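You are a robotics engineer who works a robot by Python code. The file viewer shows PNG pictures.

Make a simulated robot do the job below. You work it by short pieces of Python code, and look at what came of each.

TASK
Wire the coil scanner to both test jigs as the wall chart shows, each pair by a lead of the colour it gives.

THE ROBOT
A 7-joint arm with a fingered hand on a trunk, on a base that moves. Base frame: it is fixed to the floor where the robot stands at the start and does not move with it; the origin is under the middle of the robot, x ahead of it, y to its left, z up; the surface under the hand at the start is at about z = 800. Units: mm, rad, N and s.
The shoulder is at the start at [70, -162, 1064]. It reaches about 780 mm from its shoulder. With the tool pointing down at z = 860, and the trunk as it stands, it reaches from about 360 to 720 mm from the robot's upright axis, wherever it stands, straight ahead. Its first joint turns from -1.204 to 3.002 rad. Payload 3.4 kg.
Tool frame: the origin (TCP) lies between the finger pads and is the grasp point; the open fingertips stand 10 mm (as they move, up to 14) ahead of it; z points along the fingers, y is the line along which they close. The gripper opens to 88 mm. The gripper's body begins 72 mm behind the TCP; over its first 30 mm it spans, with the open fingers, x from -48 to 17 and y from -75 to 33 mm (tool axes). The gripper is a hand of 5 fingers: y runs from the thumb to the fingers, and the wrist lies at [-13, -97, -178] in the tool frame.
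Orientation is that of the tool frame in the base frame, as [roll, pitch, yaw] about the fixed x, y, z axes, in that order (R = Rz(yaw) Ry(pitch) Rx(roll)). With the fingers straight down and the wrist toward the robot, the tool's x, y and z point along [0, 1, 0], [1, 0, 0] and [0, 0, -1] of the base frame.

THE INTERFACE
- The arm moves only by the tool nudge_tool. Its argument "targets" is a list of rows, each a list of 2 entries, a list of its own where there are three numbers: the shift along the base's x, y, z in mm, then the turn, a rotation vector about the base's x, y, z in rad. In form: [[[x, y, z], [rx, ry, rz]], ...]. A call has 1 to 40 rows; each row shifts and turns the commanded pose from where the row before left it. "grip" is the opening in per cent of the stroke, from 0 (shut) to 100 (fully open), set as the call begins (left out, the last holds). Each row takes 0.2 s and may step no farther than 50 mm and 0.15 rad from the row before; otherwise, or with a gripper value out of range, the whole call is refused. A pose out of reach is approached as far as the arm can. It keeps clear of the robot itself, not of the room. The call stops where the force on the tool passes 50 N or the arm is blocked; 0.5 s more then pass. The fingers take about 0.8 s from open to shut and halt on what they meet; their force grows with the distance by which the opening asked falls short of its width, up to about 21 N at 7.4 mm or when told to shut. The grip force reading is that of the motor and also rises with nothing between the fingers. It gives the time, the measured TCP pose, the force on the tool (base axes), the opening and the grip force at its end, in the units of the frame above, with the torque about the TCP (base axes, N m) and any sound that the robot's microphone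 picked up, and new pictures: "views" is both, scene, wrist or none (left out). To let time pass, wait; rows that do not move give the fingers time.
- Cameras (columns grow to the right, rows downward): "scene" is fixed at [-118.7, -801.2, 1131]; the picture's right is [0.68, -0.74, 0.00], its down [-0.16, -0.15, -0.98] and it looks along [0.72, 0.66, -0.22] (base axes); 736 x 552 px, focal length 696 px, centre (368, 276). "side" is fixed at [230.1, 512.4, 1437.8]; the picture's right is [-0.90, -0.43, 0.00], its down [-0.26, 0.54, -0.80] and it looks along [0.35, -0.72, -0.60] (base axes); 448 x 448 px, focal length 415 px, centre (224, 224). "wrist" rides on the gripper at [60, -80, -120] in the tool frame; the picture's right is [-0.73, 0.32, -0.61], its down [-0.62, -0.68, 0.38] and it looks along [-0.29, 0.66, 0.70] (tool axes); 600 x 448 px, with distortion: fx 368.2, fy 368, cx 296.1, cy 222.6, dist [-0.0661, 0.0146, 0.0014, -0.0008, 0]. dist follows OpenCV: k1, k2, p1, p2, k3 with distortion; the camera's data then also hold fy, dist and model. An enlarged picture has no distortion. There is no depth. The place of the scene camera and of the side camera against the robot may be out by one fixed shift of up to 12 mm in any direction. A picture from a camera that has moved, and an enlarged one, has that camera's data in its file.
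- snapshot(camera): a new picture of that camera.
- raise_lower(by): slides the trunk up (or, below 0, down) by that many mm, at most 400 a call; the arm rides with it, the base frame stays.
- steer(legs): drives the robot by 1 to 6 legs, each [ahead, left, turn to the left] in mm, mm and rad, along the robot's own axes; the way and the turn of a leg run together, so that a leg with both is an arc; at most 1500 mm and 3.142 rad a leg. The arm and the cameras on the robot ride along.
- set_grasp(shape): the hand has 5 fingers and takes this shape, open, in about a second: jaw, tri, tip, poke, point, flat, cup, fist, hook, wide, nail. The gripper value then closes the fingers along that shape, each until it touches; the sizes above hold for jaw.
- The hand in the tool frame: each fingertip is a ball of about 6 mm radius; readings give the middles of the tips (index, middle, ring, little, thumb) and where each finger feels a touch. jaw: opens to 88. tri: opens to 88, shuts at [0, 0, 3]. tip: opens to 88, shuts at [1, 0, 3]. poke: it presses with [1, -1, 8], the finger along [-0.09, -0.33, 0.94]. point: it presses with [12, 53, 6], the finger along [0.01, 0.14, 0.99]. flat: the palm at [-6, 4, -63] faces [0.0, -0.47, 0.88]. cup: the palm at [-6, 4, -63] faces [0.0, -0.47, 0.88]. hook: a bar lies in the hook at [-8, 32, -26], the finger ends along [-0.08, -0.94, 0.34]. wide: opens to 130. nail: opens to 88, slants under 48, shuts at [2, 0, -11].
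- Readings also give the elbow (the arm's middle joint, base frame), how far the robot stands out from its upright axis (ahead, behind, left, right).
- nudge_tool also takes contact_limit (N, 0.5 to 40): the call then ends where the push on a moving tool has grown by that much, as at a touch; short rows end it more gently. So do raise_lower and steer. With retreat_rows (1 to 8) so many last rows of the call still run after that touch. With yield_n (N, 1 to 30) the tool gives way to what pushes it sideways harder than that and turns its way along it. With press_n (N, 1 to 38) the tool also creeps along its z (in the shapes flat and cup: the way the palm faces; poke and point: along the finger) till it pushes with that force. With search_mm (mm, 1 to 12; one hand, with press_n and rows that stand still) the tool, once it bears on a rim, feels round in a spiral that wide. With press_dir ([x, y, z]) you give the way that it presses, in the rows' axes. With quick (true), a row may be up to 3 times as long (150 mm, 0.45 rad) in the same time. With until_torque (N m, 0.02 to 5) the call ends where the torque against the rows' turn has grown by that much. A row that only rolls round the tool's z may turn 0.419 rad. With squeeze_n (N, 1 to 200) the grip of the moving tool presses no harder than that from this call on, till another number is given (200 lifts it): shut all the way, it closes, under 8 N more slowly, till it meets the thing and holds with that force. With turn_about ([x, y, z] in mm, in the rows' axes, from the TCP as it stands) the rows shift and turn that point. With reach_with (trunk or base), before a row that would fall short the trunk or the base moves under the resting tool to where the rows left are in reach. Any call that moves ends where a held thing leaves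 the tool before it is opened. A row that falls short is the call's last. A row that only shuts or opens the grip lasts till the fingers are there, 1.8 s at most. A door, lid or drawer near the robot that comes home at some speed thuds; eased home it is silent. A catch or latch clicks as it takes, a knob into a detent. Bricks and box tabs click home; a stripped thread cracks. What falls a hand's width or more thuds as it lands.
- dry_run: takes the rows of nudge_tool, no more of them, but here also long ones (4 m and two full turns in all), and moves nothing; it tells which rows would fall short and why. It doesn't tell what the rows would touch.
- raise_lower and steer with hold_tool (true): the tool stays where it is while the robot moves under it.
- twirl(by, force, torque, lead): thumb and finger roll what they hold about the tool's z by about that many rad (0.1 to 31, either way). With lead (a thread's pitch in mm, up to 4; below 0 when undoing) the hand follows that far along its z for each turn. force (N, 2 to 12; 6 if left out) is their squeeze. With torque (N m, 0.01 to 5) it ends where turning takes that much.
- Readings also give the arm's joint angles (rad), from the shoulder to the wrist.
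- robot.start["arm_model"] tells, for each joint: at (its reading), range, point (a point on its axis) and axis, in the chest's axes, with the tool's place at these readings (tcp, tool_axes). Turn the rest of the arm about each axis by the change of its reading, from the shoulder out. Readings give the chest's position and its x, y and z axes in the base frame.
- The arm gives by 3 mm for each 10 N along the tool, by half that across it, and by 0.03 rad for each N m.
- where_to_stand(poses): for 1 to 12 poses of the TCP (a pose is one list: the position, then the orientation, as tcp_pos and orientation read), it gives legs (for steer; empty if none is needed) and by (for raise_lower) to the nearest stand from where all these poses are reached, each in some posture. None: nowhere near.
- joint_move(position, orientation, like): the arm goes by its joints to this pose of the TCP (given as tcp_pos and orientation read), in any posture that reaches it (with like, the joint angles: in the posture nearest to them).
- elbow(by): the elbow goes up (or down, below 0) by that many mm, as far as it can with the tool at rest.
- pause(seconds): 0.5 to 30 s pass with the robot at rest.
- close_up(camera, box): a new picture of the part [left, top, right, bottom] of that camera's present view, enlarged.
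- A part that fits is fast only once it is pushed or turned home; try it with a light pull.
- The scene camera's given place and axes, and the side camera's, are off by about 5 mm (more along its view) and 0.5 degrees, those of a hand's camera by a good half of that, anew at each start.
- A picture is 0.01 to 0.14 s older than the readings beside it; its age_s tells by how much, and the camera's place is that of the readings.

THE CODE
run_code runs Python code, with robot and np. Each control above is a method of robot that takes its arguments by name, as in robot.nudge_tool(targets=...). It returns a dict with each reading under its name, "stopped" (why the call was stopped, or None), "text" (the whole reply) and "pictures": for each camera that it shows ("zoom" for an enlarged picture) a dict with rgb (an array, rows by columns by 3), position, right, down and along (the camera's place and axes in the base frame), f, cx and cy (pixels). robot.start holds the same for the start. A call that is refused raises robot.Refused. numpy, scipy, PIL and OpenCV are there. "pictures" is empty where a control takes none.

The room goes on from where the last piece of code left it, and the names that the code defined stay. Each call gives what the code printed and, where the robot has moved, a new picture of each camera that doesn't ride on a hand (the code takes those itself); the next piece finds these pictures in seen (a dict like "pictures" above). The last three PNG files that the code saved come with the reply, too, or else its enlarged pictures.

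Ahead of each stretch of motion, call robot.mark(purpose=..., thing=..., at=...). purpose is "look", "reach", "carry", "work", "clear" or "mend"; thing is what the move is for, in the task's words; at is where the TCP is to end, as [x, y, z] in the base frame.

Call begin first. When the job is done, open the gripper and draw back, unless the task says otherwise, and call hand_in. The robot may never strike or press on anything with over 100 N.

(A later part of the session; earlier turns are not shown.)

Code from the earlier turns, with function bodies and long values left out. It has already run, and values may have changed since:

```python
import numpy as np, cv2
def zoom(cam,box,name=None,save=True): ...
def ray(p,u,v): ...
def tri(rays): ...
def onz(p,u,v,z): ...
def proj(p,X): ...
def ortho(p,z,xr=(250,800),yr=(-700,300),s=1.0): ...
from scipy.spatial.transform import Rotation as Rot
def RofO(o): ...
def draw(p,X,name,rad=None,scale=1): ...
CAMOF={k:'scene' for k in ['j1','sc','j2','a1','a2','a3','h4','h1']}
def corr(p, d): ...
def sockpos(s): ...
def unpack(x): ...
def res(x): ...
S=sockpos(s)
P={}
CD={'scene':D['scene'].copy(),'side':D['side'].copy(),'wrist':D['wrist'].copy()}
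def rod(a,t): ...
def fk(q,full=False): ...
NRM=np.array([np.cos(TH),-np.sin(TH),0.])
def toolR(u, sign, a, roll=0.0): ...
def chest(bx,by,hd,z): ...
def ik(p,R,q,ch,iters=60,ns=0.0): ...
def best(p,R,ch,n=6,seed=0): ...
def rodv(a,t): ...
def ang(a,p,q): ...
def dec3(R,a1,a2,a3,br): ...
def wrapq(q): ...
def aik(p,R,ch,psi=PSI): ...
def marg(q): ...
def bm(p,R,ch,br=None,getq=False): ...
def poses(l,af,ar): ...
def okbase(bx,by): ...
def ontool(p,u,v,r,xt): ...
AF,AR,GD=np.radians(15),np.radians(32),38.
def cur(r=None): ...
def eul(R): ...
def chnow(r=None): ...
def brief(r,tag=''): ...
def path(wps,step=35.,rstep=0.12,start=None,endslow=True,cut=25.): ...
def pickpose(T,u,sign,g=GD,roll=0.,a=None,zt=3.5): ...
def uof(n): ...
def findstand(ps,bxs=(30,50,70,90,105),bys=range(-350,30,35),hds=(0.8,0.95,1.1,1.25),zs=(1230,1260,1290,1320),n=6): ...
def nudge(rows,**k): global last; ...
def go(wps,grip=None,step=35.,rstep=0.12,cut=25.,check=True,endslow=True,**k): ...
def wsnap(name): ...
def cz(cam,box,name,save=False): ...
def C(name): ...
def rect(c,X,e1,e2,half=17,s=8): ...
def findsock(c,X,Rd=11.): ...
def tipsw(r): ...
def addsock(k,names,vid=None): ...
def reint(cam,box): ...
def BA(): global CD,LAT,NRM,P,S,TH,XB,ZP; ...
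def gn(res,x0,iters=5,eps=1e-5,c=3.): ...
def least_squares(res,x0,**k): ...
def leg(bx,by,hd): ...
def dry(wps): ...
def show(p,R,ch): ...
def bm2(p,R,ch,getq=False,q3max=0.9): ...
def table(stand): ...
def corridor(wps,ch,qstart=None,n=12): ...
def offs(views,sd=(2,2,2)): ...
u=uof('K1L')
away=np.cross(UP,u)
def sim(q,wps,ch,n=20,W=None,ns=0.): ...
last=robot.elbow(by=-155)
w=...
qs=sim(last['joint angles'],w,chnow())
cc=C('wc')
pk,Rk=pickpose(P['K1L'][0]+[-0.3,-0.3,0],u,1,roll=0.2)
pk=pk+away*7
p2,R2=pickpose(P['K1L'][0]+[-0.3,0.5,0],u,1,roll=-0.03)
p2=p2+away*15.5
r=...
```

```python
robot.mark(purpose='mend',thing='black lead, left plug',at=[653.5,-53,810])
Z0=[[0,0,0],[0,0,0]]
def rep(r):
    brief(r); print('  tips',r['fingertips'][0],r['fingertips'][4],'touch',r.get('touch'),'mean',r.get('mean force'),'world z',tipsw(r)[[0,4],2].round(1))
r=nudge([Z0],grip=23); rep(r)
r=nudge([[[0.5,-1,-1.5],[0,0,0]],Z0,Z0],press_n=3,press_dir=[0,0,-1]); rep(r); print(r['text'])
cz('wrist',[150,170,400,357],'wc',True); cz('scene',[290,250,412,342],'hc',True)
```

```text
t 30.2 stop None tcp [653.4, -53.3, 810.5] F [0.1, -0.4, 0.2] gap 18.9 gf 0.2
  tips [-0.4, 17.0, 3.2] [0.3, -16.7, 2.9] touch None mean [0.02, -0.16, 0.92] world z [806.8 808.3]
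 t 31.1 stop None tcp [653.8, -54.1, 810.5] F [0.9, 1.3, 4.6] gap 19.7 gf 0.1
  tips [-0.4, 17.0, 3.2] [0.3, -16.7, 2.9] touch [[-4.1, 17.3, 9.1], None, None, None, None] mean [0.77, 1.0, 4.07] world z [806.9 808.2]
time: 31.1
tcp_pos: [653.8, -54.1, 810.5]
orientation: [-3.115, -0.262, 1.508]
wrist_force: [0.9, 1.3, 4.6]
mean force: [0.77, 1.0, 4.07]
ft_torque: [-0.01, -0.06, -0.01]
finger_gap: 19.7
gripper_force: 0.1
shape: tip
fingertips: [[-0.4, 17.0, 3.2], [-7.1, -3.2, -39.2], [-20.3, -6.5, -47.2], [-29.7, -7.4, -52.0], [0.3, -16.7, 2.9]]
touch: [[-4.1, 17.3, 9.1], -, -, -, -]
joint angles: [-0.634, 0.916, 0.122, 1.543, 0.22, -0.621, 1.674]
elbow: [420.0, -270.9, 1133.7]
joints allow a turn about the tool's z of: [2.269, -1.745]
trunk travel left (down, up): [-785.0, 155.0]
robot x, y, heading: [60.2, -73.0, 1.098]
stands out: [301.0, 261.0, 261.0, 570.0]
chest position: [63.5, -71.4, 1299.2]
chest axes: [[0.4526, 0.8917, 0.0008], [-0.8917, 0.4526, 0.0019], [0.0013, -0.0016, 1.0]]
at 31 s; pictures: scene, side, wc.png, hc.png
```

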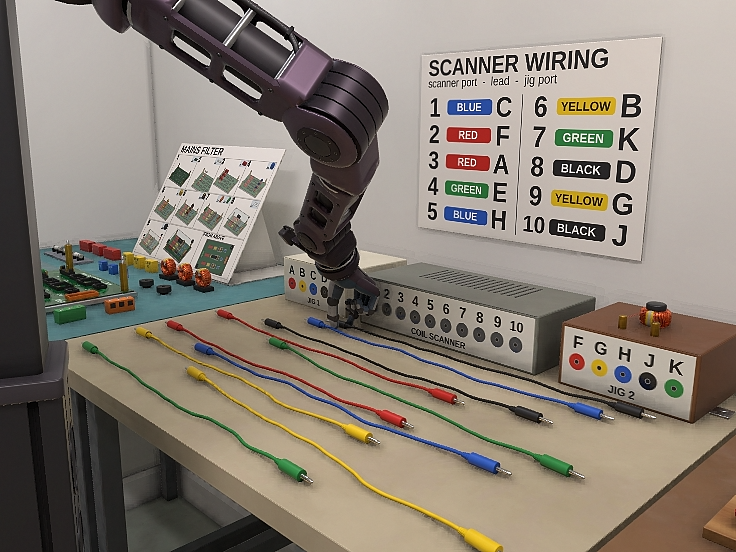

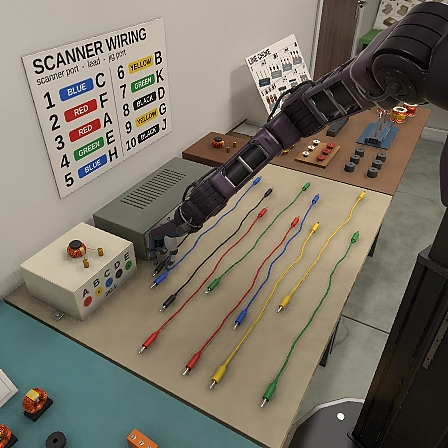

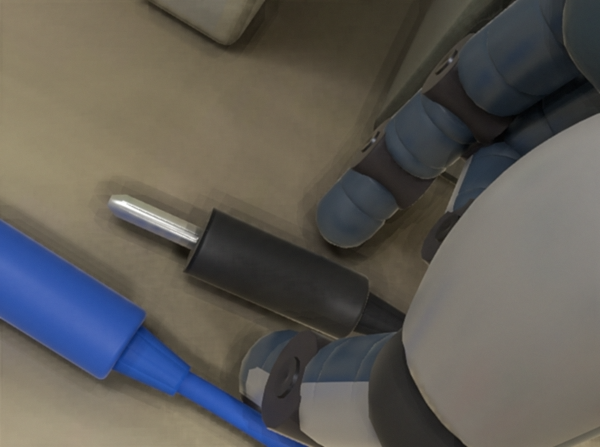

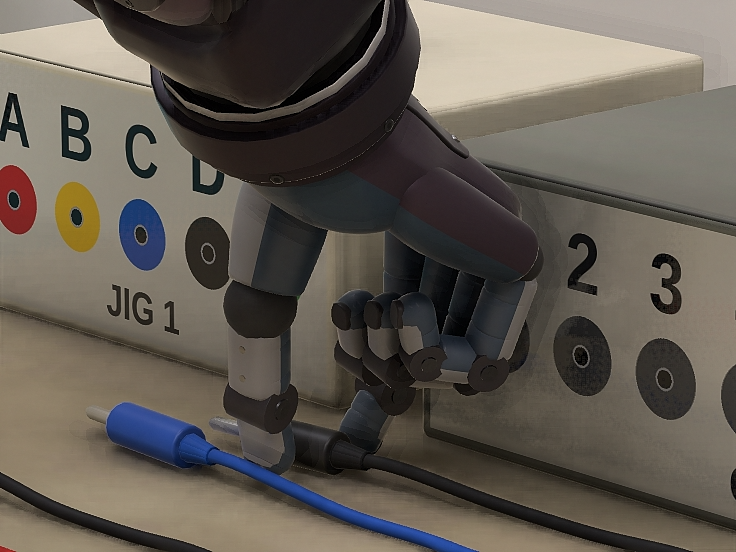

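```python
cc=C('wc'); p,R=cur()
for nm,uv in (('tip',(109,203)),('front',(199,243)),('rear',(360,308))): X=onz(cc,*uv,806.6); print(nm,X,R.T@(X-p))
r=nudge([Z0,Z0,Z0],grip=0,press_n=3,press_dir=[0,0,-1]); rep(r)
cz('wrist',[150,170,400,357],'wc',True); cz('scene',[290,250,412,342],'hc',True)
```

```text
tip [650.177 -13.938 806.6  ] [37.486 -5.759 14.248]
front [650.991 -30.261 806.6  ] [21.8   -4.035  9.995]
rear [653.68 -60.67 806.6 ] [-7.351  0.347  2.058]
 t 33.0 stop None tcp [653.3, -54.6, 810.8] F [0.9, -0.1, 4.2] gap 1.1 gf 20.5
  tips [1.0, 8.0, 4.0] [0.0, -8.8, 1.6] touch [[0.3, 5.0, 3.8], None, None, None, [0.1, -5.8, 2.6]] mean [0.55, -0.02, 3.07] world z [807.  809.5]
at 33 s; pictures: scene, side, wc.png, hc.png
```

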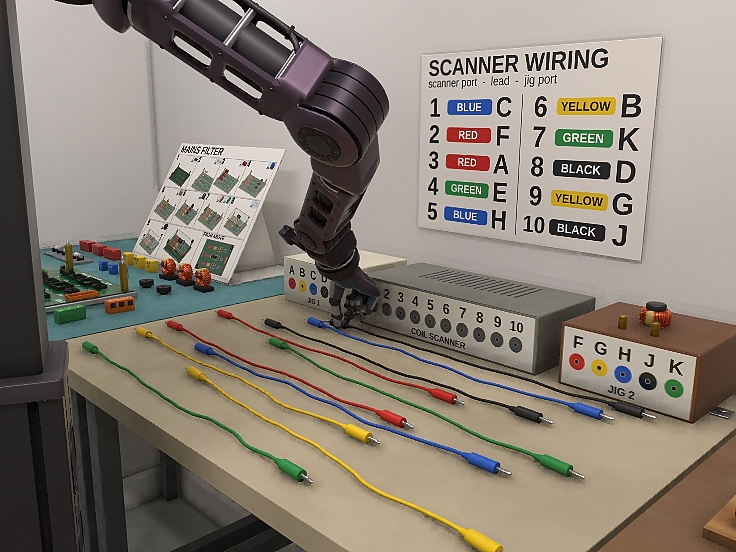

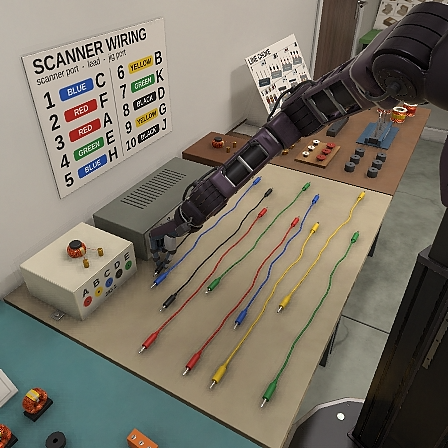

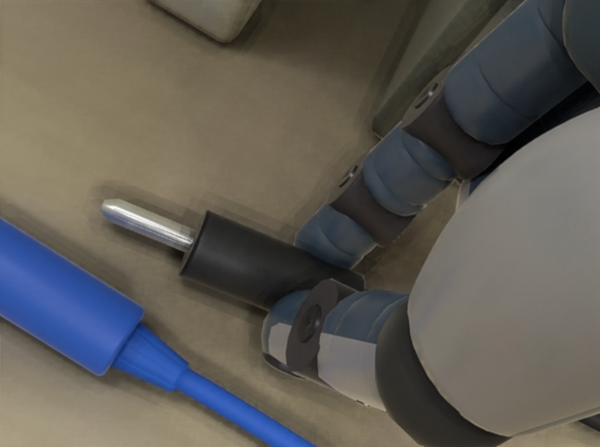

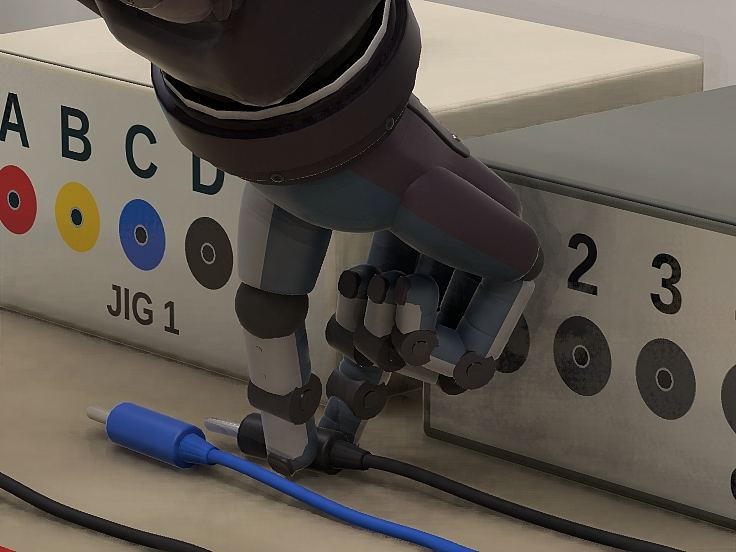

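```python
pi_,Ri=pickpose(S['10']-25*NRM,NRM,1,roll=np.radians(-30))
robot.mark(purpose='carry',thing='black lead to scanner port 10',at=(pi_+41*NRM).round(1).tolist())
p,R=cur()
r=go([(p+[-3,0,18],R),(p+[-22,-25,55],R)],step=18,cut=10); rep(r)
cz('wrist',[150,170,400,357],'wc',True); cz('scene',[280,235,402,327],'hc',True); cz('side',[120,190,200,270],'hs',True)
```

```text
go 7 rows; err [-1.3 -0.1 -1.1] [0. 0. 0.]  t 34.7 stop None tcp [630.0, -79.7, 864.7] F [0.7, -0.6, 0.1] gap 3.2 gf 9.3
 t 34.7 stop None tcp [630.0, -79.7, 864.7] F [0.7, -0.6, 0.1] gap 3.2 gf 9.3
  tips [2.1, 8.2, 4.3] [1.1, -10.3, 2.4] touch [[0.9, 4.7, 4.9], None, None, None, [0.8, -5.7, 4.7]] mean None world z [860.9 863. ]
at 35 s; pictures: scene, side, wc.png, hc.png, hs.png
```

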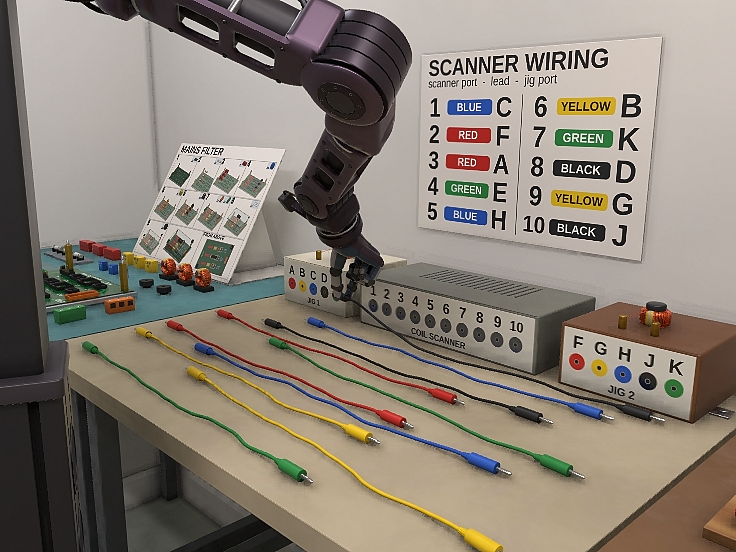

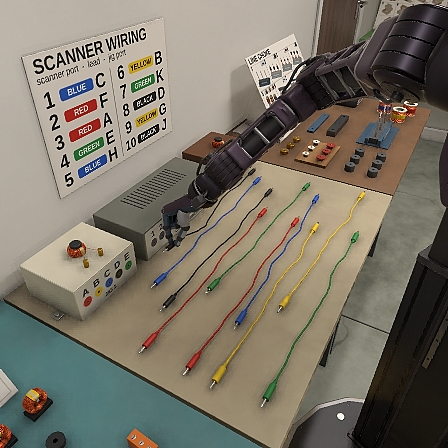

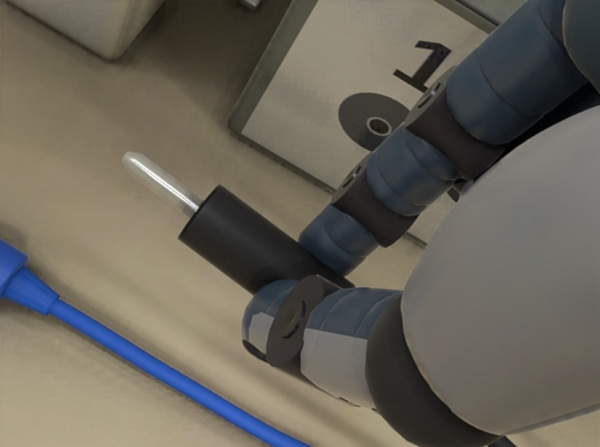

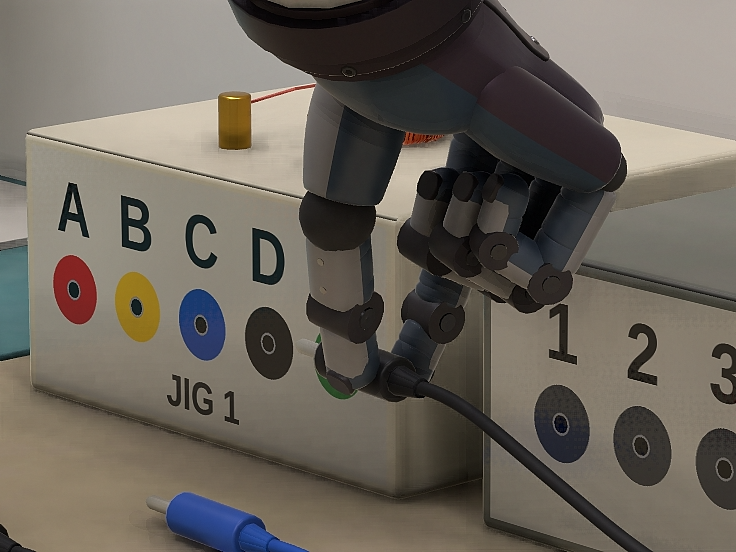

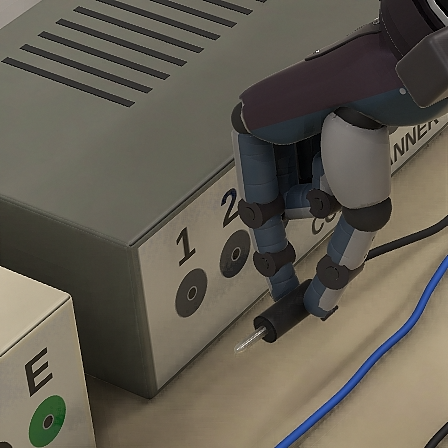

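```python
def tr(*o):
    X,e=tri([ray(C(k),*uv) for k,uv in o]); return X,np.round(e,1)
p,R=cur()
T,e=tr(('wc',(124,155)),('hs',(235,350)),('hc',(298,344))); print(T,e,R.T@(T-p))
F,e=tr(('wc',(200,213)),('hs',(265,329))); print(F,e,R.T@(F-p))
o,d=ray(C('hc'),421,388)
ts=np.linspace(900,1200,3001); X=o+ts[:,None]*d; 
uu=(T-F)/np.linalg.norm(T-F); B=X[np.argmin(np.linalg.norm(X-(T-56*uu),axis=1))]; print(B,R.T@(B-p),np.linalg.norm(T-B))
print(uu,R.T@uu,(T-B)/np.linalg.norm(T-B),R.T@(T-B)/np.linalg.norm(T-B))
print(last['text'])
```

```text
[636.652 -38.395 860.221] [0.4 0.4 0.5] [39.053  4.395 15.034]
[633.913 -54.905 859.3  ] [0.2 0.2] [22.733  2.633 11.642]
[626.882 -91.894 859.687] [-13.248  -2.274   1.69 ] 54.3868684399284
[0.163 0.985 0.055] [0.974 0.105 0.202] [0.18  0.984 0.01 ] [0.962 0.123 0.245]
time: 34.7
tcp_pos: [630.0, -79.7, 864.7]
orientation: [-3.113, -0.263, 1.506]
wrist_force: [0.7, -0.6, 0.1]
ft_torque: [0.0, -0.01, 0.04]
finger_gap: 3.2
gripper_force: 9.3
shape: tip
fingertips: [[2.1, 8.2, 4.3], [-6.8, -2.5, -50.3], [-20.5, -3.2, -55.1], [-30.9, -4.2, -59.1], [1.1, -10.3, 2.4]]
touch: [[0.9, 4.7, 4.9], -, -, -, [0.8, -5.7, 4.7]]
joint angles: [-0.967, 0.929, 0.4, 1.813, 0.271, -0.702, 1.695]
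elbow: [405.9, -311.7, 1178.4]
joints allow a turn about the tool's z of: [2.443, -2.269]
trunk travel left (down, up): [-785.0, 155.0]
robot x, y, heading: [60.2, -73.0, 1.098]
stands out: [265.0, 261.0, 261.0, 562.0]
chest position: [65.0, -72.3, 1298.7]
chest axes: [[0.4526, 0.8917, 0.0007], [-0.8917, 0.4526, 0.0025], [0.0019, -0.0017, 1.0]]
at 35 s; pictures: none, as the robot has not moved
```

```python
def align(a,b):
    c=np.cross(a,b);s_=np.linalg.norm(c)
    return np.eye(3) if s_<1e-9 else rod(c/s_,np.arctan2(s_,a@b))
def inspose(X,Tt,ut,Rn,n=None):
    n=NRM if n is None else n
    R=align(Rn@ut,n)@Rn; return X-R@Tt,R
Tt=R.T@(T-p); ut=np.array([0.968,0.114,0.225]);ut/=np.linalg.norm(ut)
Rn=toolR(NRM,1,AF,np.radians(-30))
pi_,Ri=inspose(S['10']-20*NRM,Tt,ut,Rn)
def slerp(R1,R2,t): return Rot.from_rotvec(Rot.from_matrix(R2@R1.T).as_rotvec()*t).as_matrix()@R1
w=[(np.array([595,-170,925.]),slerp(R,Ri,0.45)),(np.array([590,-320,900.]),slerp(R,Ri,0.9)),(pi_,Ri)]
qs=sim(last['joint angles'],w,chnow()); print(qs[::10].round(2),marg(qs).min())
rows,ps=path(w,step=30,cut=60); print(len(rows),robot.dry_run(targets=rows)['text'])
print(dry(w+[(pi_+36*NRM,Ri)]))
```

```text
[[-0.97  0.93  0.4   1.81  0.27 -0.7   1.7 ]
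 [-1.12  0.79  0.62  1.95  0.39 -0.85  1.82]
 [-1.22  0.66  0.81  2.05  0.55 -0.99  1.94]
 [-1.25  0.56  0.89  1.9   0.73 -0.95  1.98]
 [-1.25  0.53  0.95  1.68  0.95 -0.94  1.98]
 [-1.17  0.56  0.9   1.5   0.99 -0.9   1.94]
 [-1.07  0.6   0.85  1.3   1.04 -0.86  1.88]] -0.10325051759882675
17 every row is in reach
fingertips at the last pose, as now bent (base frame): [[614.0, -357.0, 834.0], [592.0, -374.0, 882.0], [577.0, -374.0, 883.0], [566.0, -376.0, 885.0], [614.0, -342.0, 845.0]]
every row is in reach
fingertips at the last pose, as now bent (base frame): [[650.0, -359.0, 834.0], [628.0, -377.0, 882.0], [613.0, -376.0, 883.0], [602.0, -378.0, 885.0], [650.0, -345.0, 845.0]]
at 35 s; pictures: scene, side
```

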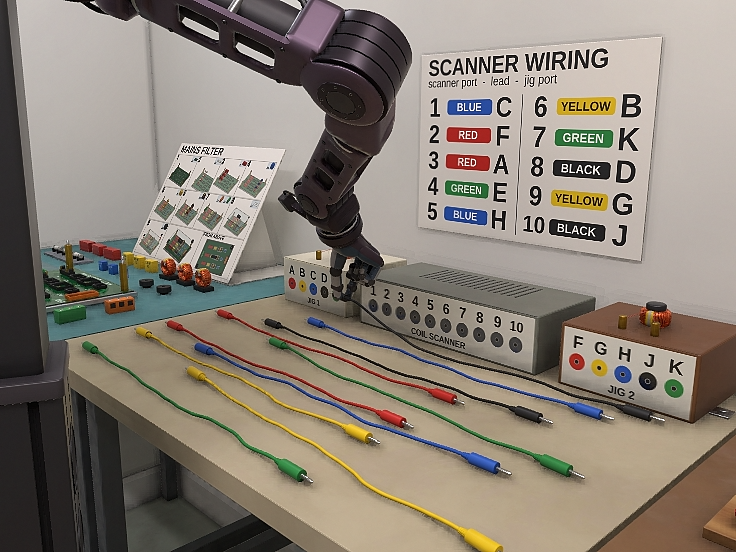

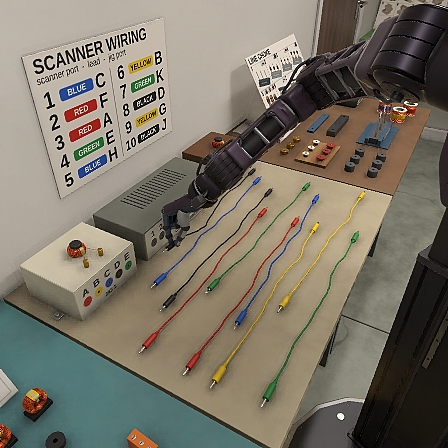

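```python
w=[(np.array([600,-135,935.]),slerp(R,Ri,0.55)),(np.array([585,-300,925.]),slerp(R,Ri,0.95)),(pi_,Ri)]
r=go(w,step=28,cut=60); rep(r); print(r['joint angles'])
cz('wrist',[120,140,420,364],'wc',True); cz('scene',[445,295,567,387],'hc',True); cz('side',[185,160,260,235],'hs',True)
```

```text
go 19 rows; err [-12.   25.6  36.1] [-0.    -0.002  0.031]  t 39.0 stop stopped in row 18: the held thing left the tool; the commanded pose is now the measured one tcp [598.3, -326.8, 877.2] F [-0.5, -0.1, 0.2] gap 0.6 gf 18.5
 t 39.0 stop stopped in row 18: the held thing left the tool; the commanded pose is now the measured one tcp [598.3, -326.8, 877.2] F [-0.5, -0.1, 0.2] gap 0.6 gf 18.5
  tips [4.0, -8.8, -1.7] [-4.3, 3.4, -1.6] touch None mean None world z [884.  875.7]
[-0.927, 0.424, 1.11, 1.545, 0.831, -1.19, 1.789]
at 39 s; pictures: scene, side, wc.png, hc.png, hs.png
```

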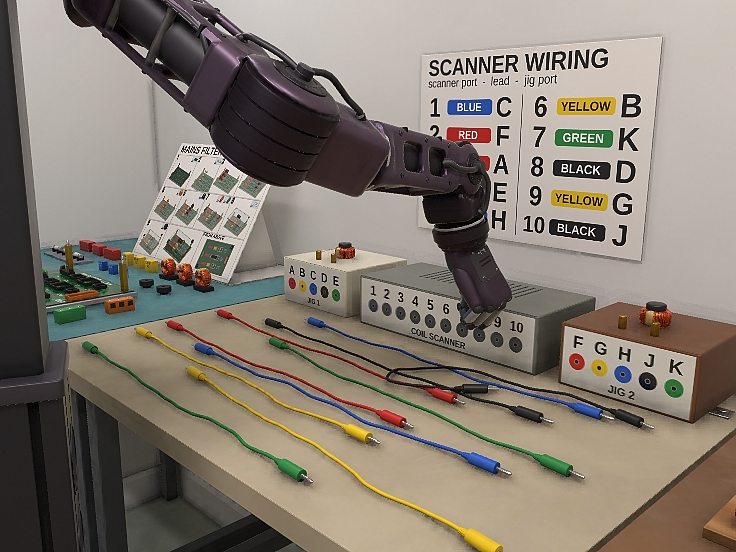

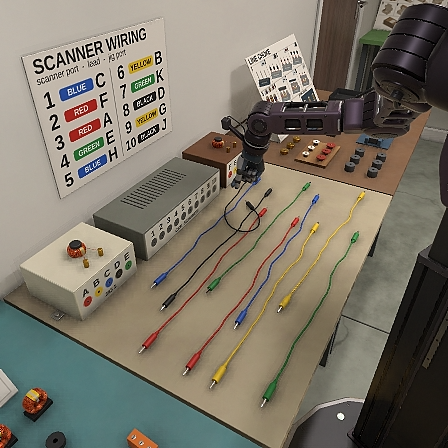

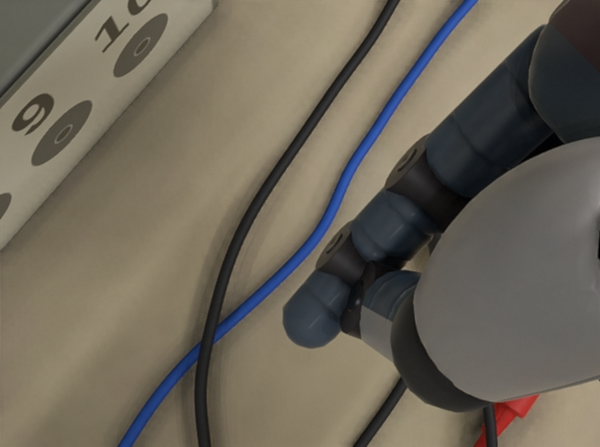

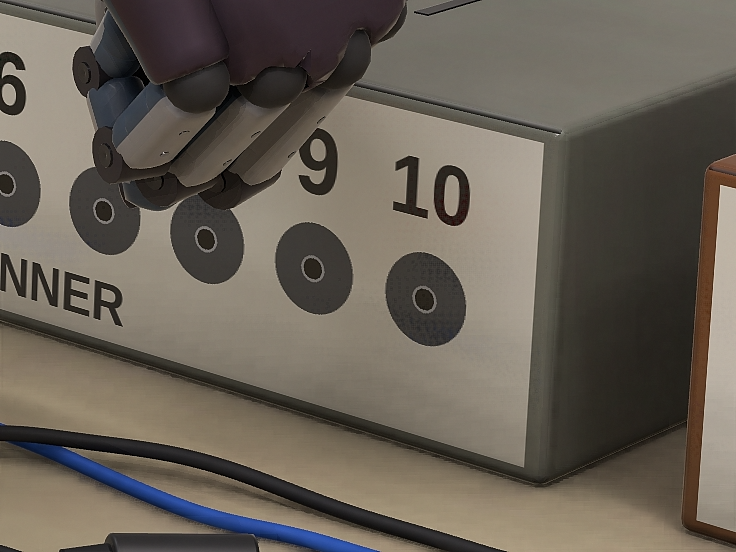

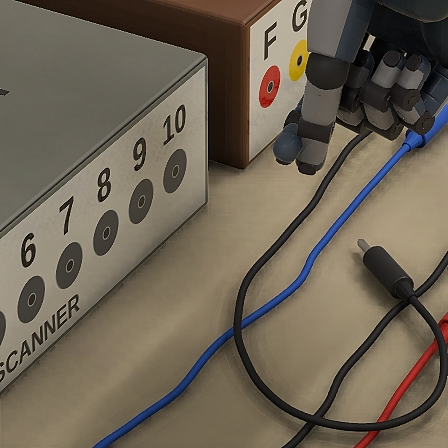

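```python
robot.mark(purpose='mend',thing='black lead, dropped plug',at=[575,-350,812])
last=robot.set_grasp(shape='nail'); rep(last)
cz('scene',[420,345,542,437],'hc',True); cz('side',[205,170,285,250],'hs',True)
wsnap('w')
```

```text
t 40.2 stop None tcp [599.4, -328.0, 877.9] F [-0.6, 0.5, 0.2] gap 78.4 gf 0.1
  tips [0.5, 45.0, 2.7] [-2.3, -44.6, 2.0] touch None mean None world z [853.3 897.9]
at 43 s; pictures: scene, side, hc.png, hs.png, w.png
```

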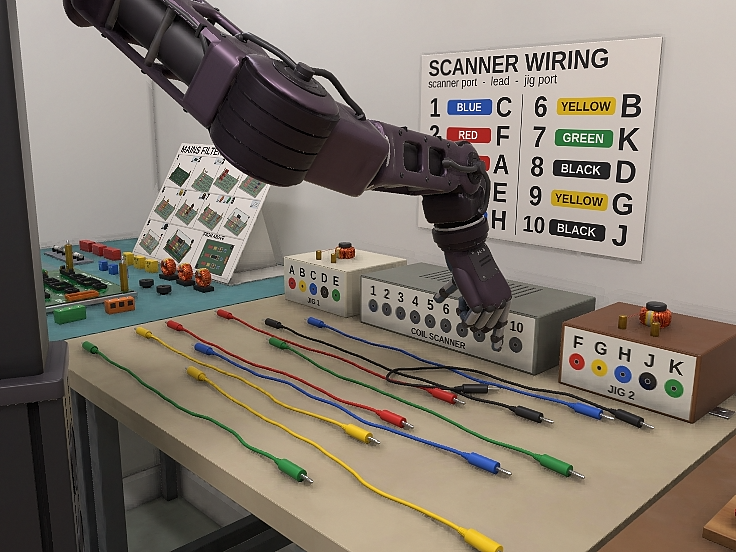

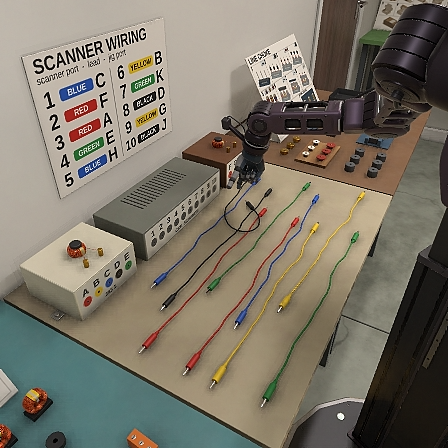

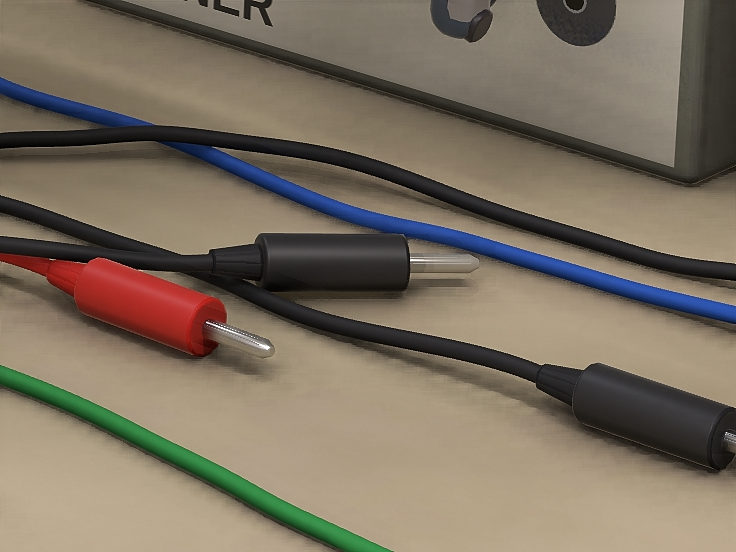

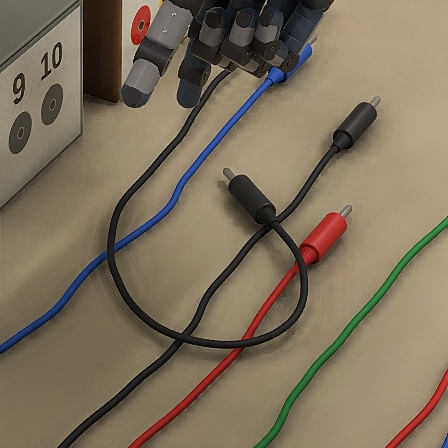

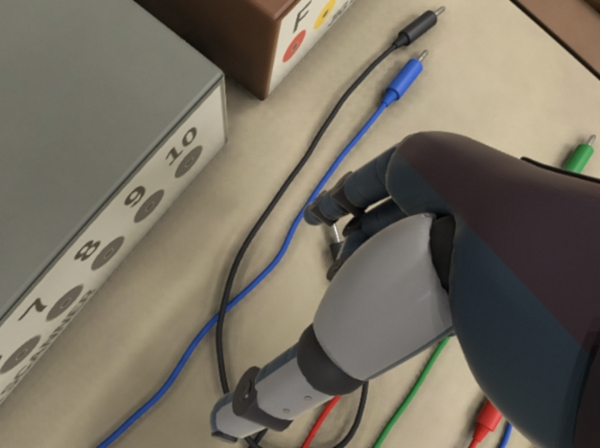

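```python
T,e=tr(('hc',(480,263)),('hs',(224,168))); B,e2=tr(('hc',(210,263)),('hs',(275,221))); print(T,e,B,e2,np.linalg.norm(T-B))
u=(T-B);u[2]=0;u/=np.linalg.norm(u); P['K1L']=(T,B)
AFN=np.radians(10)
Rk=toolR(u,1,AFN); G=T-35*u; G[2]=806.6
pre=G-Rk[:,2]*22
print(G,pre,u)
qs=sim(last['joint angles'],[(pre,Rk)],chnow());print(qs[-1].round(2),marg(qs).min())
robot.mark(purpose='mend',thing='black lead, dropped plug',at=G.round(1).tolist())
r=go([(pre+[0,0,22],Rk),(pre,Rk)],grip=26,step=22); rep(r); print(r['fingertips'])
cz('wrist',[150,170,400,357],'wc',True); cz('scene',[410,310,532,402],'hc',True); cz('side',[210,160,290,240],'hs',True)
```

```text
[ 590.836 -380.949  805.961] [0.3 0.3] [ 548.169 -344.309  808.985] [0.9 0.9] 56.32130317437762
[ 564.283 -358.147  806.6  ] [ 561.384 -355.658  828.266] [ 0.759 -0.651  0.   ]
[-0.62  0.57  0.84  1.28  0.35 -1.75  2.57] -0.33797355546275054
go 12 rows; err [1.1 0.9 0.1] [0.    0.006 0.007]  t 46.4 stop None tcp [562.5, -354.8, 828.4] F [1.1, 0.0, 0.5] gap 22.9 gf 0.0
 t 46.4 stop None tcp [562.5, -354.8, 828.4] F [1.1, 0.0, 0.5] gap 22.9 gf 0.0
  tips [2.7, 17.6, -10.2] [0.5, -18.2, -10.9] touch None mean None world z [839.  839.2]
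[[2.7, 17.6, -10.2], [-7.4, -3.6, -39.9], [-20.7, -6.5, -45.8], [-30.7, -7.0, -50.9], [0.5, -18.2, -10.9]]
at 46 s; pictures: scene, side, wc.png, hc.png, hs.png
```

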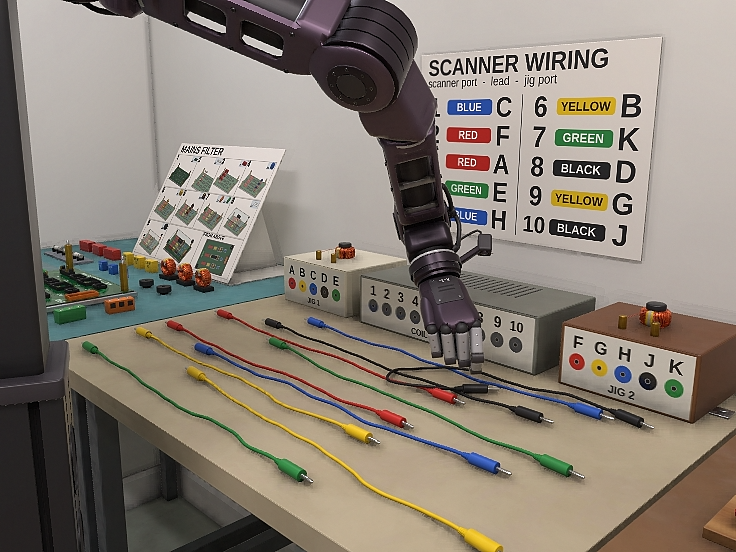

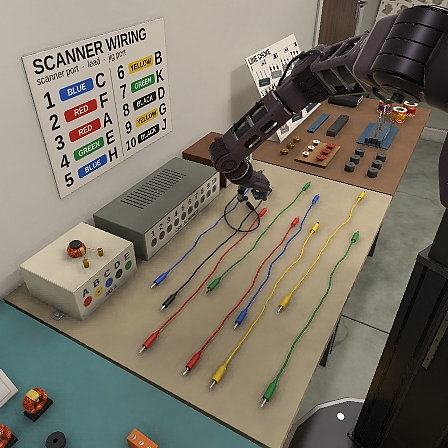

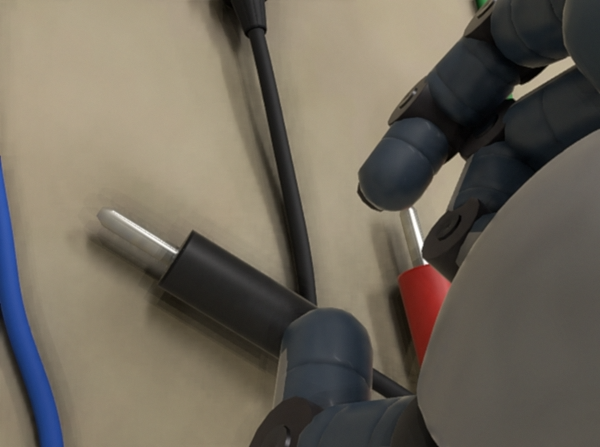

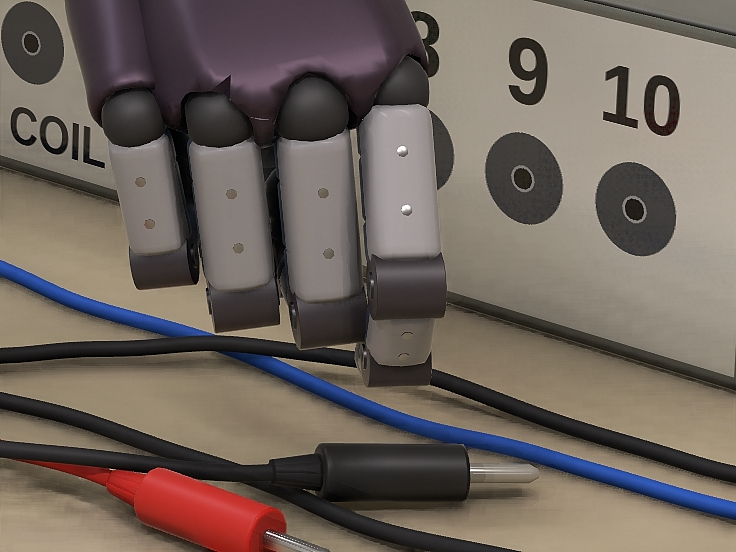

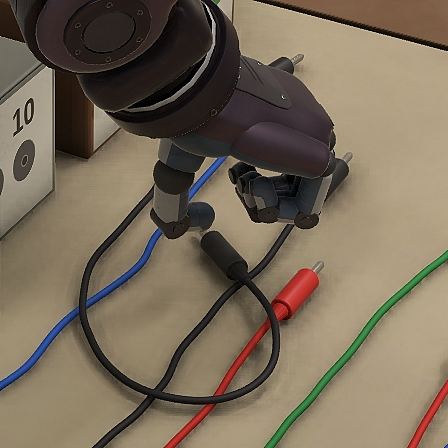

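```python
cc=C('wc'); p,R=cur(); print(last['joint angles'],last['elbow'])
for nm,uv,z in (('tip',(98,215),806),('front',(175,259),806.7),('cable',(305,280),802.2),('cable',(288,190),802.2),('cable',(270,100),802.2)): X=onz(cc,*uv,z); print(nm,X.round(1),(R.T@(X-p)).round(1))
for nm,uv,xt in (('idx DIP',(409,99),11),('idx PIP',(484,6),14),('mid DIP',(449,225),0),('th IP',(283,440),9),('idx tip',(392,178),2.7),('th tip',(327,348),0.5),('idx nail',(368,200),4)): print(nm,ontool(cc,*uv,last,xt))
ch_=C('hc')
for nm,uv in (('idxPIP',(407,290)),('midPIP',(328,322)),('ringPIP',(245,310)),('litPIP',(162,272)),('idxDIP',(398,366))):
    R=RofO(last['orientation']);o,d=ray(ch_,*uv);o=R.T@(o-p);d=R.T@d
    print(nm,[(o+d*(y-o[1])/d[1]).round(1) for y in (22,30,38)])
```

```text
[-1.021, 0.99, 0.346, 1.29, 1.066, -1.374, 2.995] [417.5, -308.6, 1192.7]
tip [ 593.3 -379.5  806. ] [35.1 -1.2 28.7]
front [ 580.9 -369.3  806.7] [19.4 -0.9 25.3]
cable [ 552.6 -363.4  802.2] [-6.4 12.8 25.5]
cable [ 550.8 -383.5  802.2] [ 5.1 29.3 27.6]
cable [ 549.1 -405.7  802.2] [17.9 47.4 29.8]
idx DIP [ 11.   23.7 -20.8]
idx PIP [ 14.   32.5 -38.5]
mid DIP [  0.    1.6 -27.7]
th IP [  9.  -37.7 -21.8]
idx tip [  2.7  17.3 -10.1]
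th tip [  0.5 -15.6  -7.3]
idx nail [ 4.  12.2 -7.4]
idxPIP [array([  6.6,  22. , -24.5]), array([  4.7,  30. , -27.8]), array([  2.8,  38. , -31.1])]
midPIP [array([ -9.9,  22. , -21.3]), array([-11.6,  30. , -24.6]), array([-13.4,  38. , -27.9])]
ringPIP [array([-25.9,  22. , -27.3]), array([-27.4,  30. , -30.5]), array([-29. ,  38. , -33.7])]
litPIP [array([-41. ,  22. , -38.5]), array([-42.4,  30. , -41.6]), array([-43.8,  38. , -44.7])]
idxDIP [array([ 2.8, 22. , -9.3]), array([  0.9,  30. , -12.7]), array([ -0.9,  38. , -16.1])]
at 46 s; pictures: none, as the robot has not moved
```

```python
T=onz(cc,98,215,806); G=T-31.5*u; G[2]=808.5
pk=G-Rk@np.array([1.6,-0.3,-10.5])
r=go([(pk+[0,0,3],Rk)],grip=21,step=10); rep(r)
r=nudge([[[0,0,-1.5],[0,0,0]],Z0,Z0,Z0],press_n=3,press_dir=[0,0,-1]); rep(r); print(r['joint angles'])
cz('wrist',[150,140,400,327],'wc',True); cz('side',[215,175,280,240],'hs',True)
```

```text
go 6 rows; err [ 0.9 -0.7 -1.2] [-0.003  0.003 -0.001]  t 48.0 stop None tcp [570.3, -360.0, 799.7] F [-0.4, 0.2, -0.2] gap 19.2 gf 0.0
 t 48.0 stop None tcp [570.3, -360.0, 799.7] F [-0.4, 0.2, -0.2] gap 19.2 gf 0.0
  tips [2.0, 14.3, -10.8] [1.9, -15.8, -11.7] touch None mean None world z [810.7 811.5]
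 t 49.4 stop None tcp [568.8, -359.8, 794.3] F [-0.1, 0.7, 1.8] gap 19.2 gf 0.1
  tips [2.0, 14.3, -10.8] [1.9, -15.8, -11.7] touch [None, None, None, None, [-0.5, -11.4, -5.0]] mean [0.21, -0.25, 0.13] world z [805.3 806.1]
[-0.806, 0.956, 0.197, 1.089, 1.014, -1.33, 2.922]
at 50 s; pictures: scene, side, wc.png, hs.png
```

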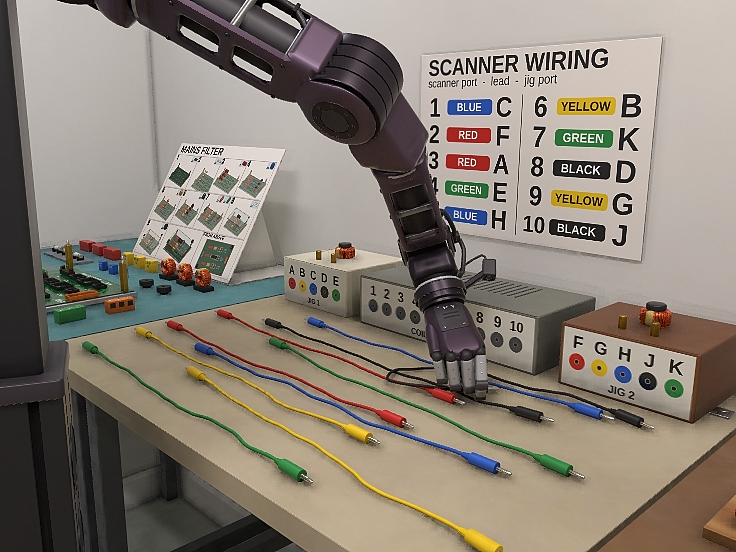

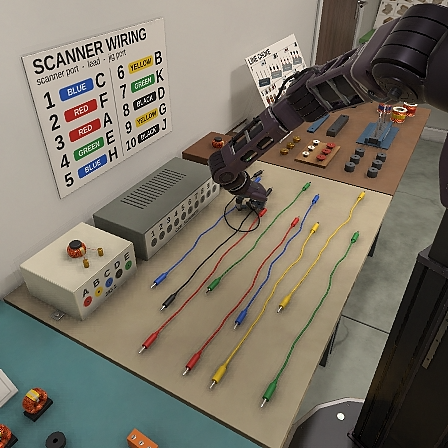

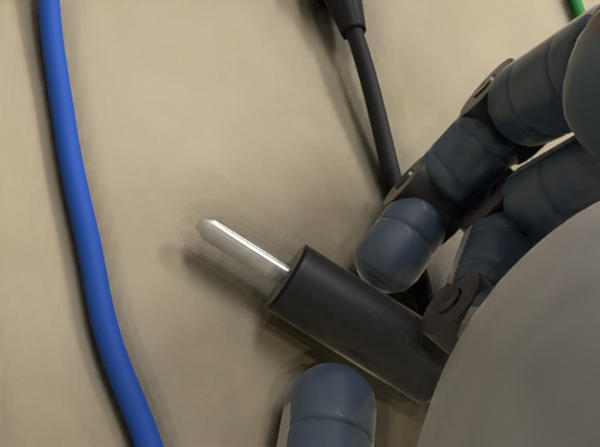

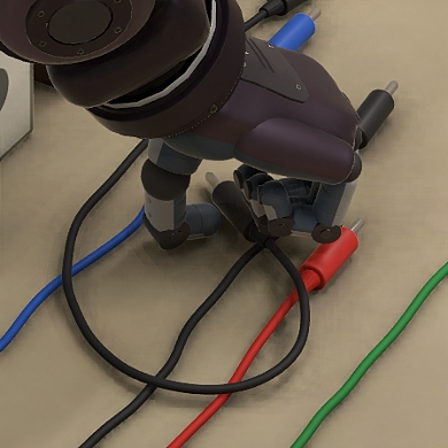

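```python
r=nudge([Z0,Z0,Z0],grip=0,squeeze_n=6,press_n=3,press_dir=[0,0,-1]); rep(r); print(r['fingertips'])
cz('wrist',[150,140,400,327],'wc0',True)
if r.get('touch') and r['touch'][0] and r['touch'][4]:
    r=nudge([[[0,0,5],[0,0,0]],[[0,0,8],[0,0,0]],[[0,0,9],[0,0,0]],[[0,0,8],[0,0,0]]]); rep(r)
cz('wrist',[150,140,400,327],'wc',True); cz('side',[215,165,280,230],'hs',True)
```

```text
t 50.9 stop None tcp [568.7, -360.3, 794.5] F [-0.2, -0.8, 2.1] gap 7.7 gf 6.2
  tips [2.7, 8.7, -10.7] [2.4, -11.3, -12.0] touch [[3.6, 4.7, -11.3], None, None, None, [2.3, -6.9, -10.4]] mean [-0.65, -1.34, 2.1] world z [805.5 806.7]
[[2.7, 8.7, -10.7], [-7.1, -2.7, -44.8], [-20.4, -6.6, -49.7], [-30.4, -6.6, -55.0], [2.4, -11.3, -12.0]]
 t 52.4 stop None tcp [568.1, -358.8, 824.1] F [-0.4, 0.2, -0.2] gap 7.3 gf 2.7
  tips [2.7, 8.7, -10.7] [1.9, -12.2, -12.8] touch [[3.4, 4.4, -10.8], None, None, None, [1.3, -7.1, -11.6]] mean None world z [835.1 837. ]
at 52 s; pictures: scene, side, wc0.png, wc.png, hs.png
```

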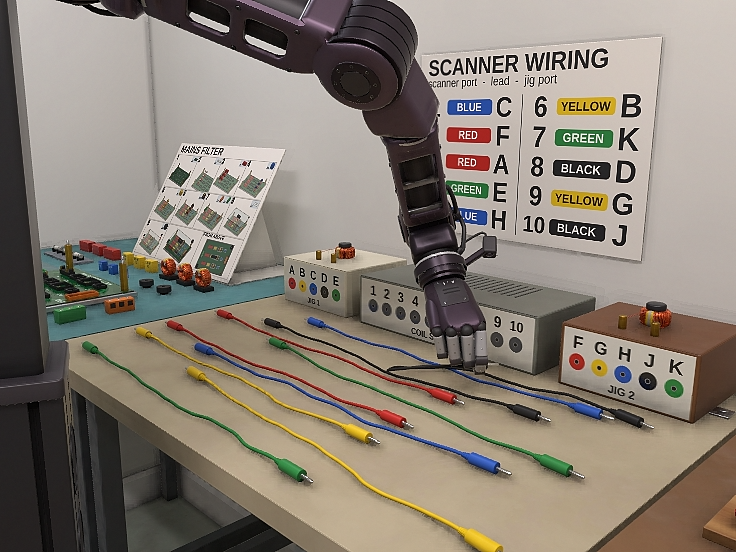

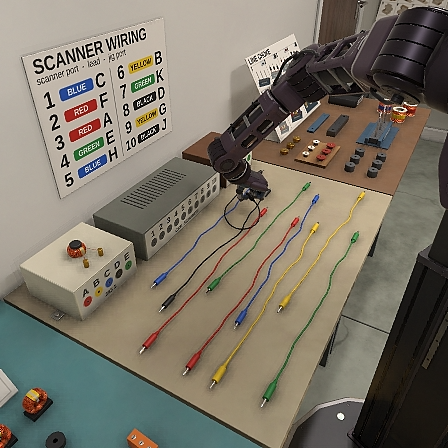

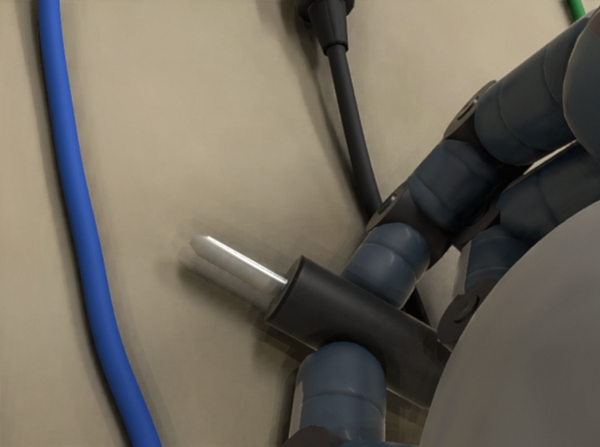

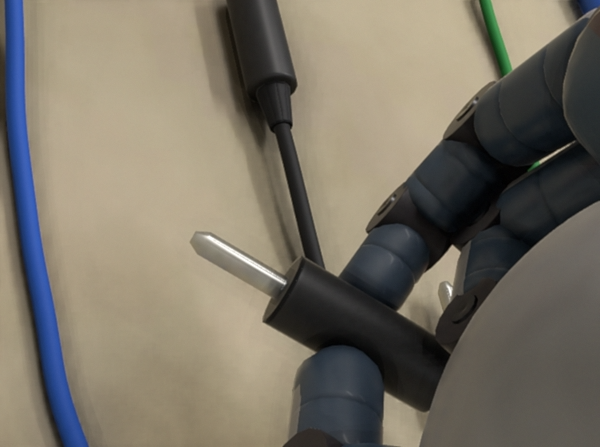

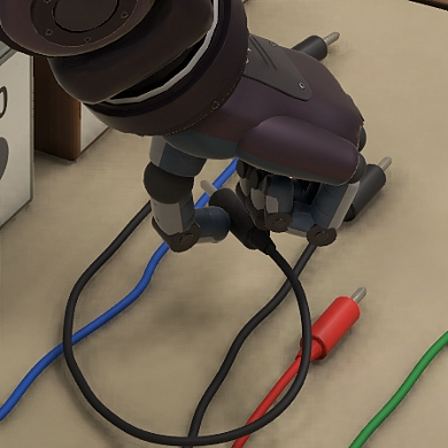

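```python
def pinch(r=None):
    r=r or last; t=r.get('touch')
    f=np.array(r['fingertips'])[[0,4]]
    if t and t[0] and t[4]: return (np.array(t[0])+np.array(t[4]))/2
    return f.mean(0)
def fitplug(clicks,u0,g0=33.,sdfix=1.5,dw=None,quiet=False):
    """clicks: (view, s along the plug from its tip, (u,v)); returns tip and axis in the tool frame"""
    p,R=cur(); G=pinch(); views=sorted({k for k,_,_ in clicks if CAMOF[k]!='wrist'})
    u0=np.array(u0,float);u0/=np.linalg.norm(u0); e1=np.cross(u0,[0,1,0]);e1/=np.linalg.norm(e1);e2=np.cross(u0,e1)
    def un(x): uu=u0+x[3]*e1+x[4]*e2; return x[:3],uu/np.linalg.norm(uu)
    def res(x):
        Tt,uu=un(x); r=[]
        for k,s_,uv in clicks:
            X=p+R@(Tt-s_*uu)+(0 if CAMOF[k]=='wrist' else x[5:8])
            r+=list((proj(C(k),X)[0]-uv)/1.5)
        d=G-Tt; r+=list((d-uu*(d@uu))/0.9); r+=list(x[5:8]/sdfix); r+=list(x[3:5]/0.3)
        return np.array(r)
    o=gn(res,np.r_[G+g0*u0,0,0,0,0,0],6,1e-4); Tt,uu=un(o.x)
    sd=np.sqrt(np.diag(np.linalg.inv(o.jac.T@o.jac)))
    if not quiet: print('tip',Tt.round(1),'axis',uu.round(3),'g',round((Tt-G)@uu,1),'reading off',o.x[5:8].round(1),'sd',sd[:5].round(2),'res',o.fun[:2*len(clicks)].round(1),'world axis',(R@uu).round(3))
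    return Tt,uu,o.x[5:8]
Tt,ut,dd=fitplug([('wc',0,(192,237)),('wc',16,(284,290)),('hs',0,(202,183)),('hs',56,(273,251))],[1,0,0.17])
for roll in (-15,-25,-35):
    Rn=toolR(NRM,1,AFN,np.radians(roll))
    pi_,Ri=inspose(S['10']-12*NRM,Tt,ut,Rn); w=[(pi_-12*NRM+[0,0,6],Ri),(pi_,Ri),(pi_+28*NRM,Ri)]
    qs=sim(last['joint angles'],w,chnow()); print(roll,qs[-1].round(2),marg(qs).min(),dry(w).split('\n')[0])
```

```text
tip [33.8 -2.7 -5.5] axis [ 0.981 -0.053  0.188] g 32.0 reading off [-1.5 -0.3 -0.4] sd [0.28 0.58 0.81 0.02 0.02] res [ 1.   0.9 -1.  -0.8  0.  -0.2 -0.4  0.1] world axis [ 0.791 -0.611 -0.013]
-15 [-1.04  1.05  0.35  1.09  1.13 -0.86  2.36] -0.09092991662556571 every row is in reach
-25 [-1.03  0.97  0.47  1.01  1.32 -0.81  2.08] -0.08277985408691602 every row is in reach
-35 [-0.95  0.9   0.58  0.87  1.51 -0.85  1.75] -0.07173180842051385 every row is in reach
at 52 s; pictures: scene, side
```

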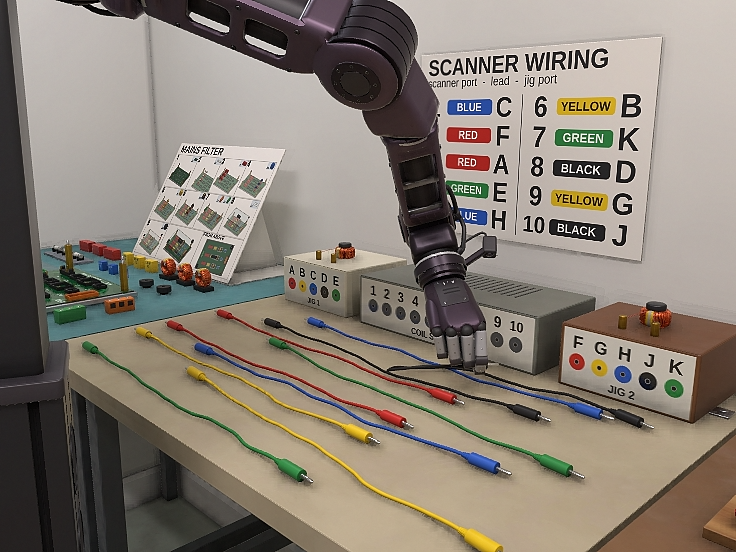

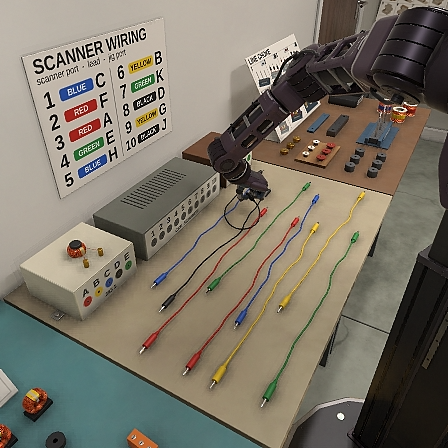

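```python
Rn=toolR(NRM,1,AFN,np.radians(-25))
pi_,Ri=inspose(S['10']-8*NRM,Tt,ut,Rn)
robot.mark(purpose='carry',thing='black lead to scanner port 10',at=(pi_+24*NRM).round(1).tolist())
r=go([(pi_-16*NRM+[0,0,3],Ri),(pi_,Ri)],step=22,cut=12); rep(r); print(r['joint angles'])
def around(cam,X,mm,name,save=True):
    """close-up of a camera centred on a point, about mm wide"""
    base=corr(robot.snapshot(camera=cam)['pictures'][cam],CD[cam]); uv=proj(base,X)[0]
    H,Wd=base['rgb'].shape[:2]; w=max(mm*base['f']/((X-base['position'])@base['along']),Wd/6.5); h=w*H/Wd
    w=min(w,Wd);h=min(h,H); l=np.clip(uv[0]-w/2,0,Wd-w); t=np.clip(uv[1]-h/2,0,H-h)
    return cz(cam,[int(l),int(t),int(l+w),int(t+h)],name,save)
def look(X,mmw=90):
    around('wrist',X,mmw,'wc');around('scene',X,100,'hc');around('side',X,100,'hs')
look(S['10']-15*NRM)
```

```text
go 10 rows; err [-0.9 -0.6  0.6] [ 0.004  0.    -0.   ]  t 54.7 stop None tcp [631.2, -347.1, 825.8] F [-0.2, -0.6, -0.9] gap 7.3 gf 2.8
 t 54.7 stop None tcp [631.2, -347.1, 825.8] F [-0.2, -0.6, -0.9] gap 7.3 gf 2.8
  tips [2.7, 8.7, -10.7] [1.9, -12.2, -12.8] touch [[3.4, 5.0, -10.6], None, None, None, [1.8, -7.0, -10.8]] mean None world z [832.  842.7]
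[-0.951, 0.742, 0.75, 1.157, 0.99, -1.018, 2.044]
at 55 s; pictures: scene, side, wc.png, hc.png, hs.png
```

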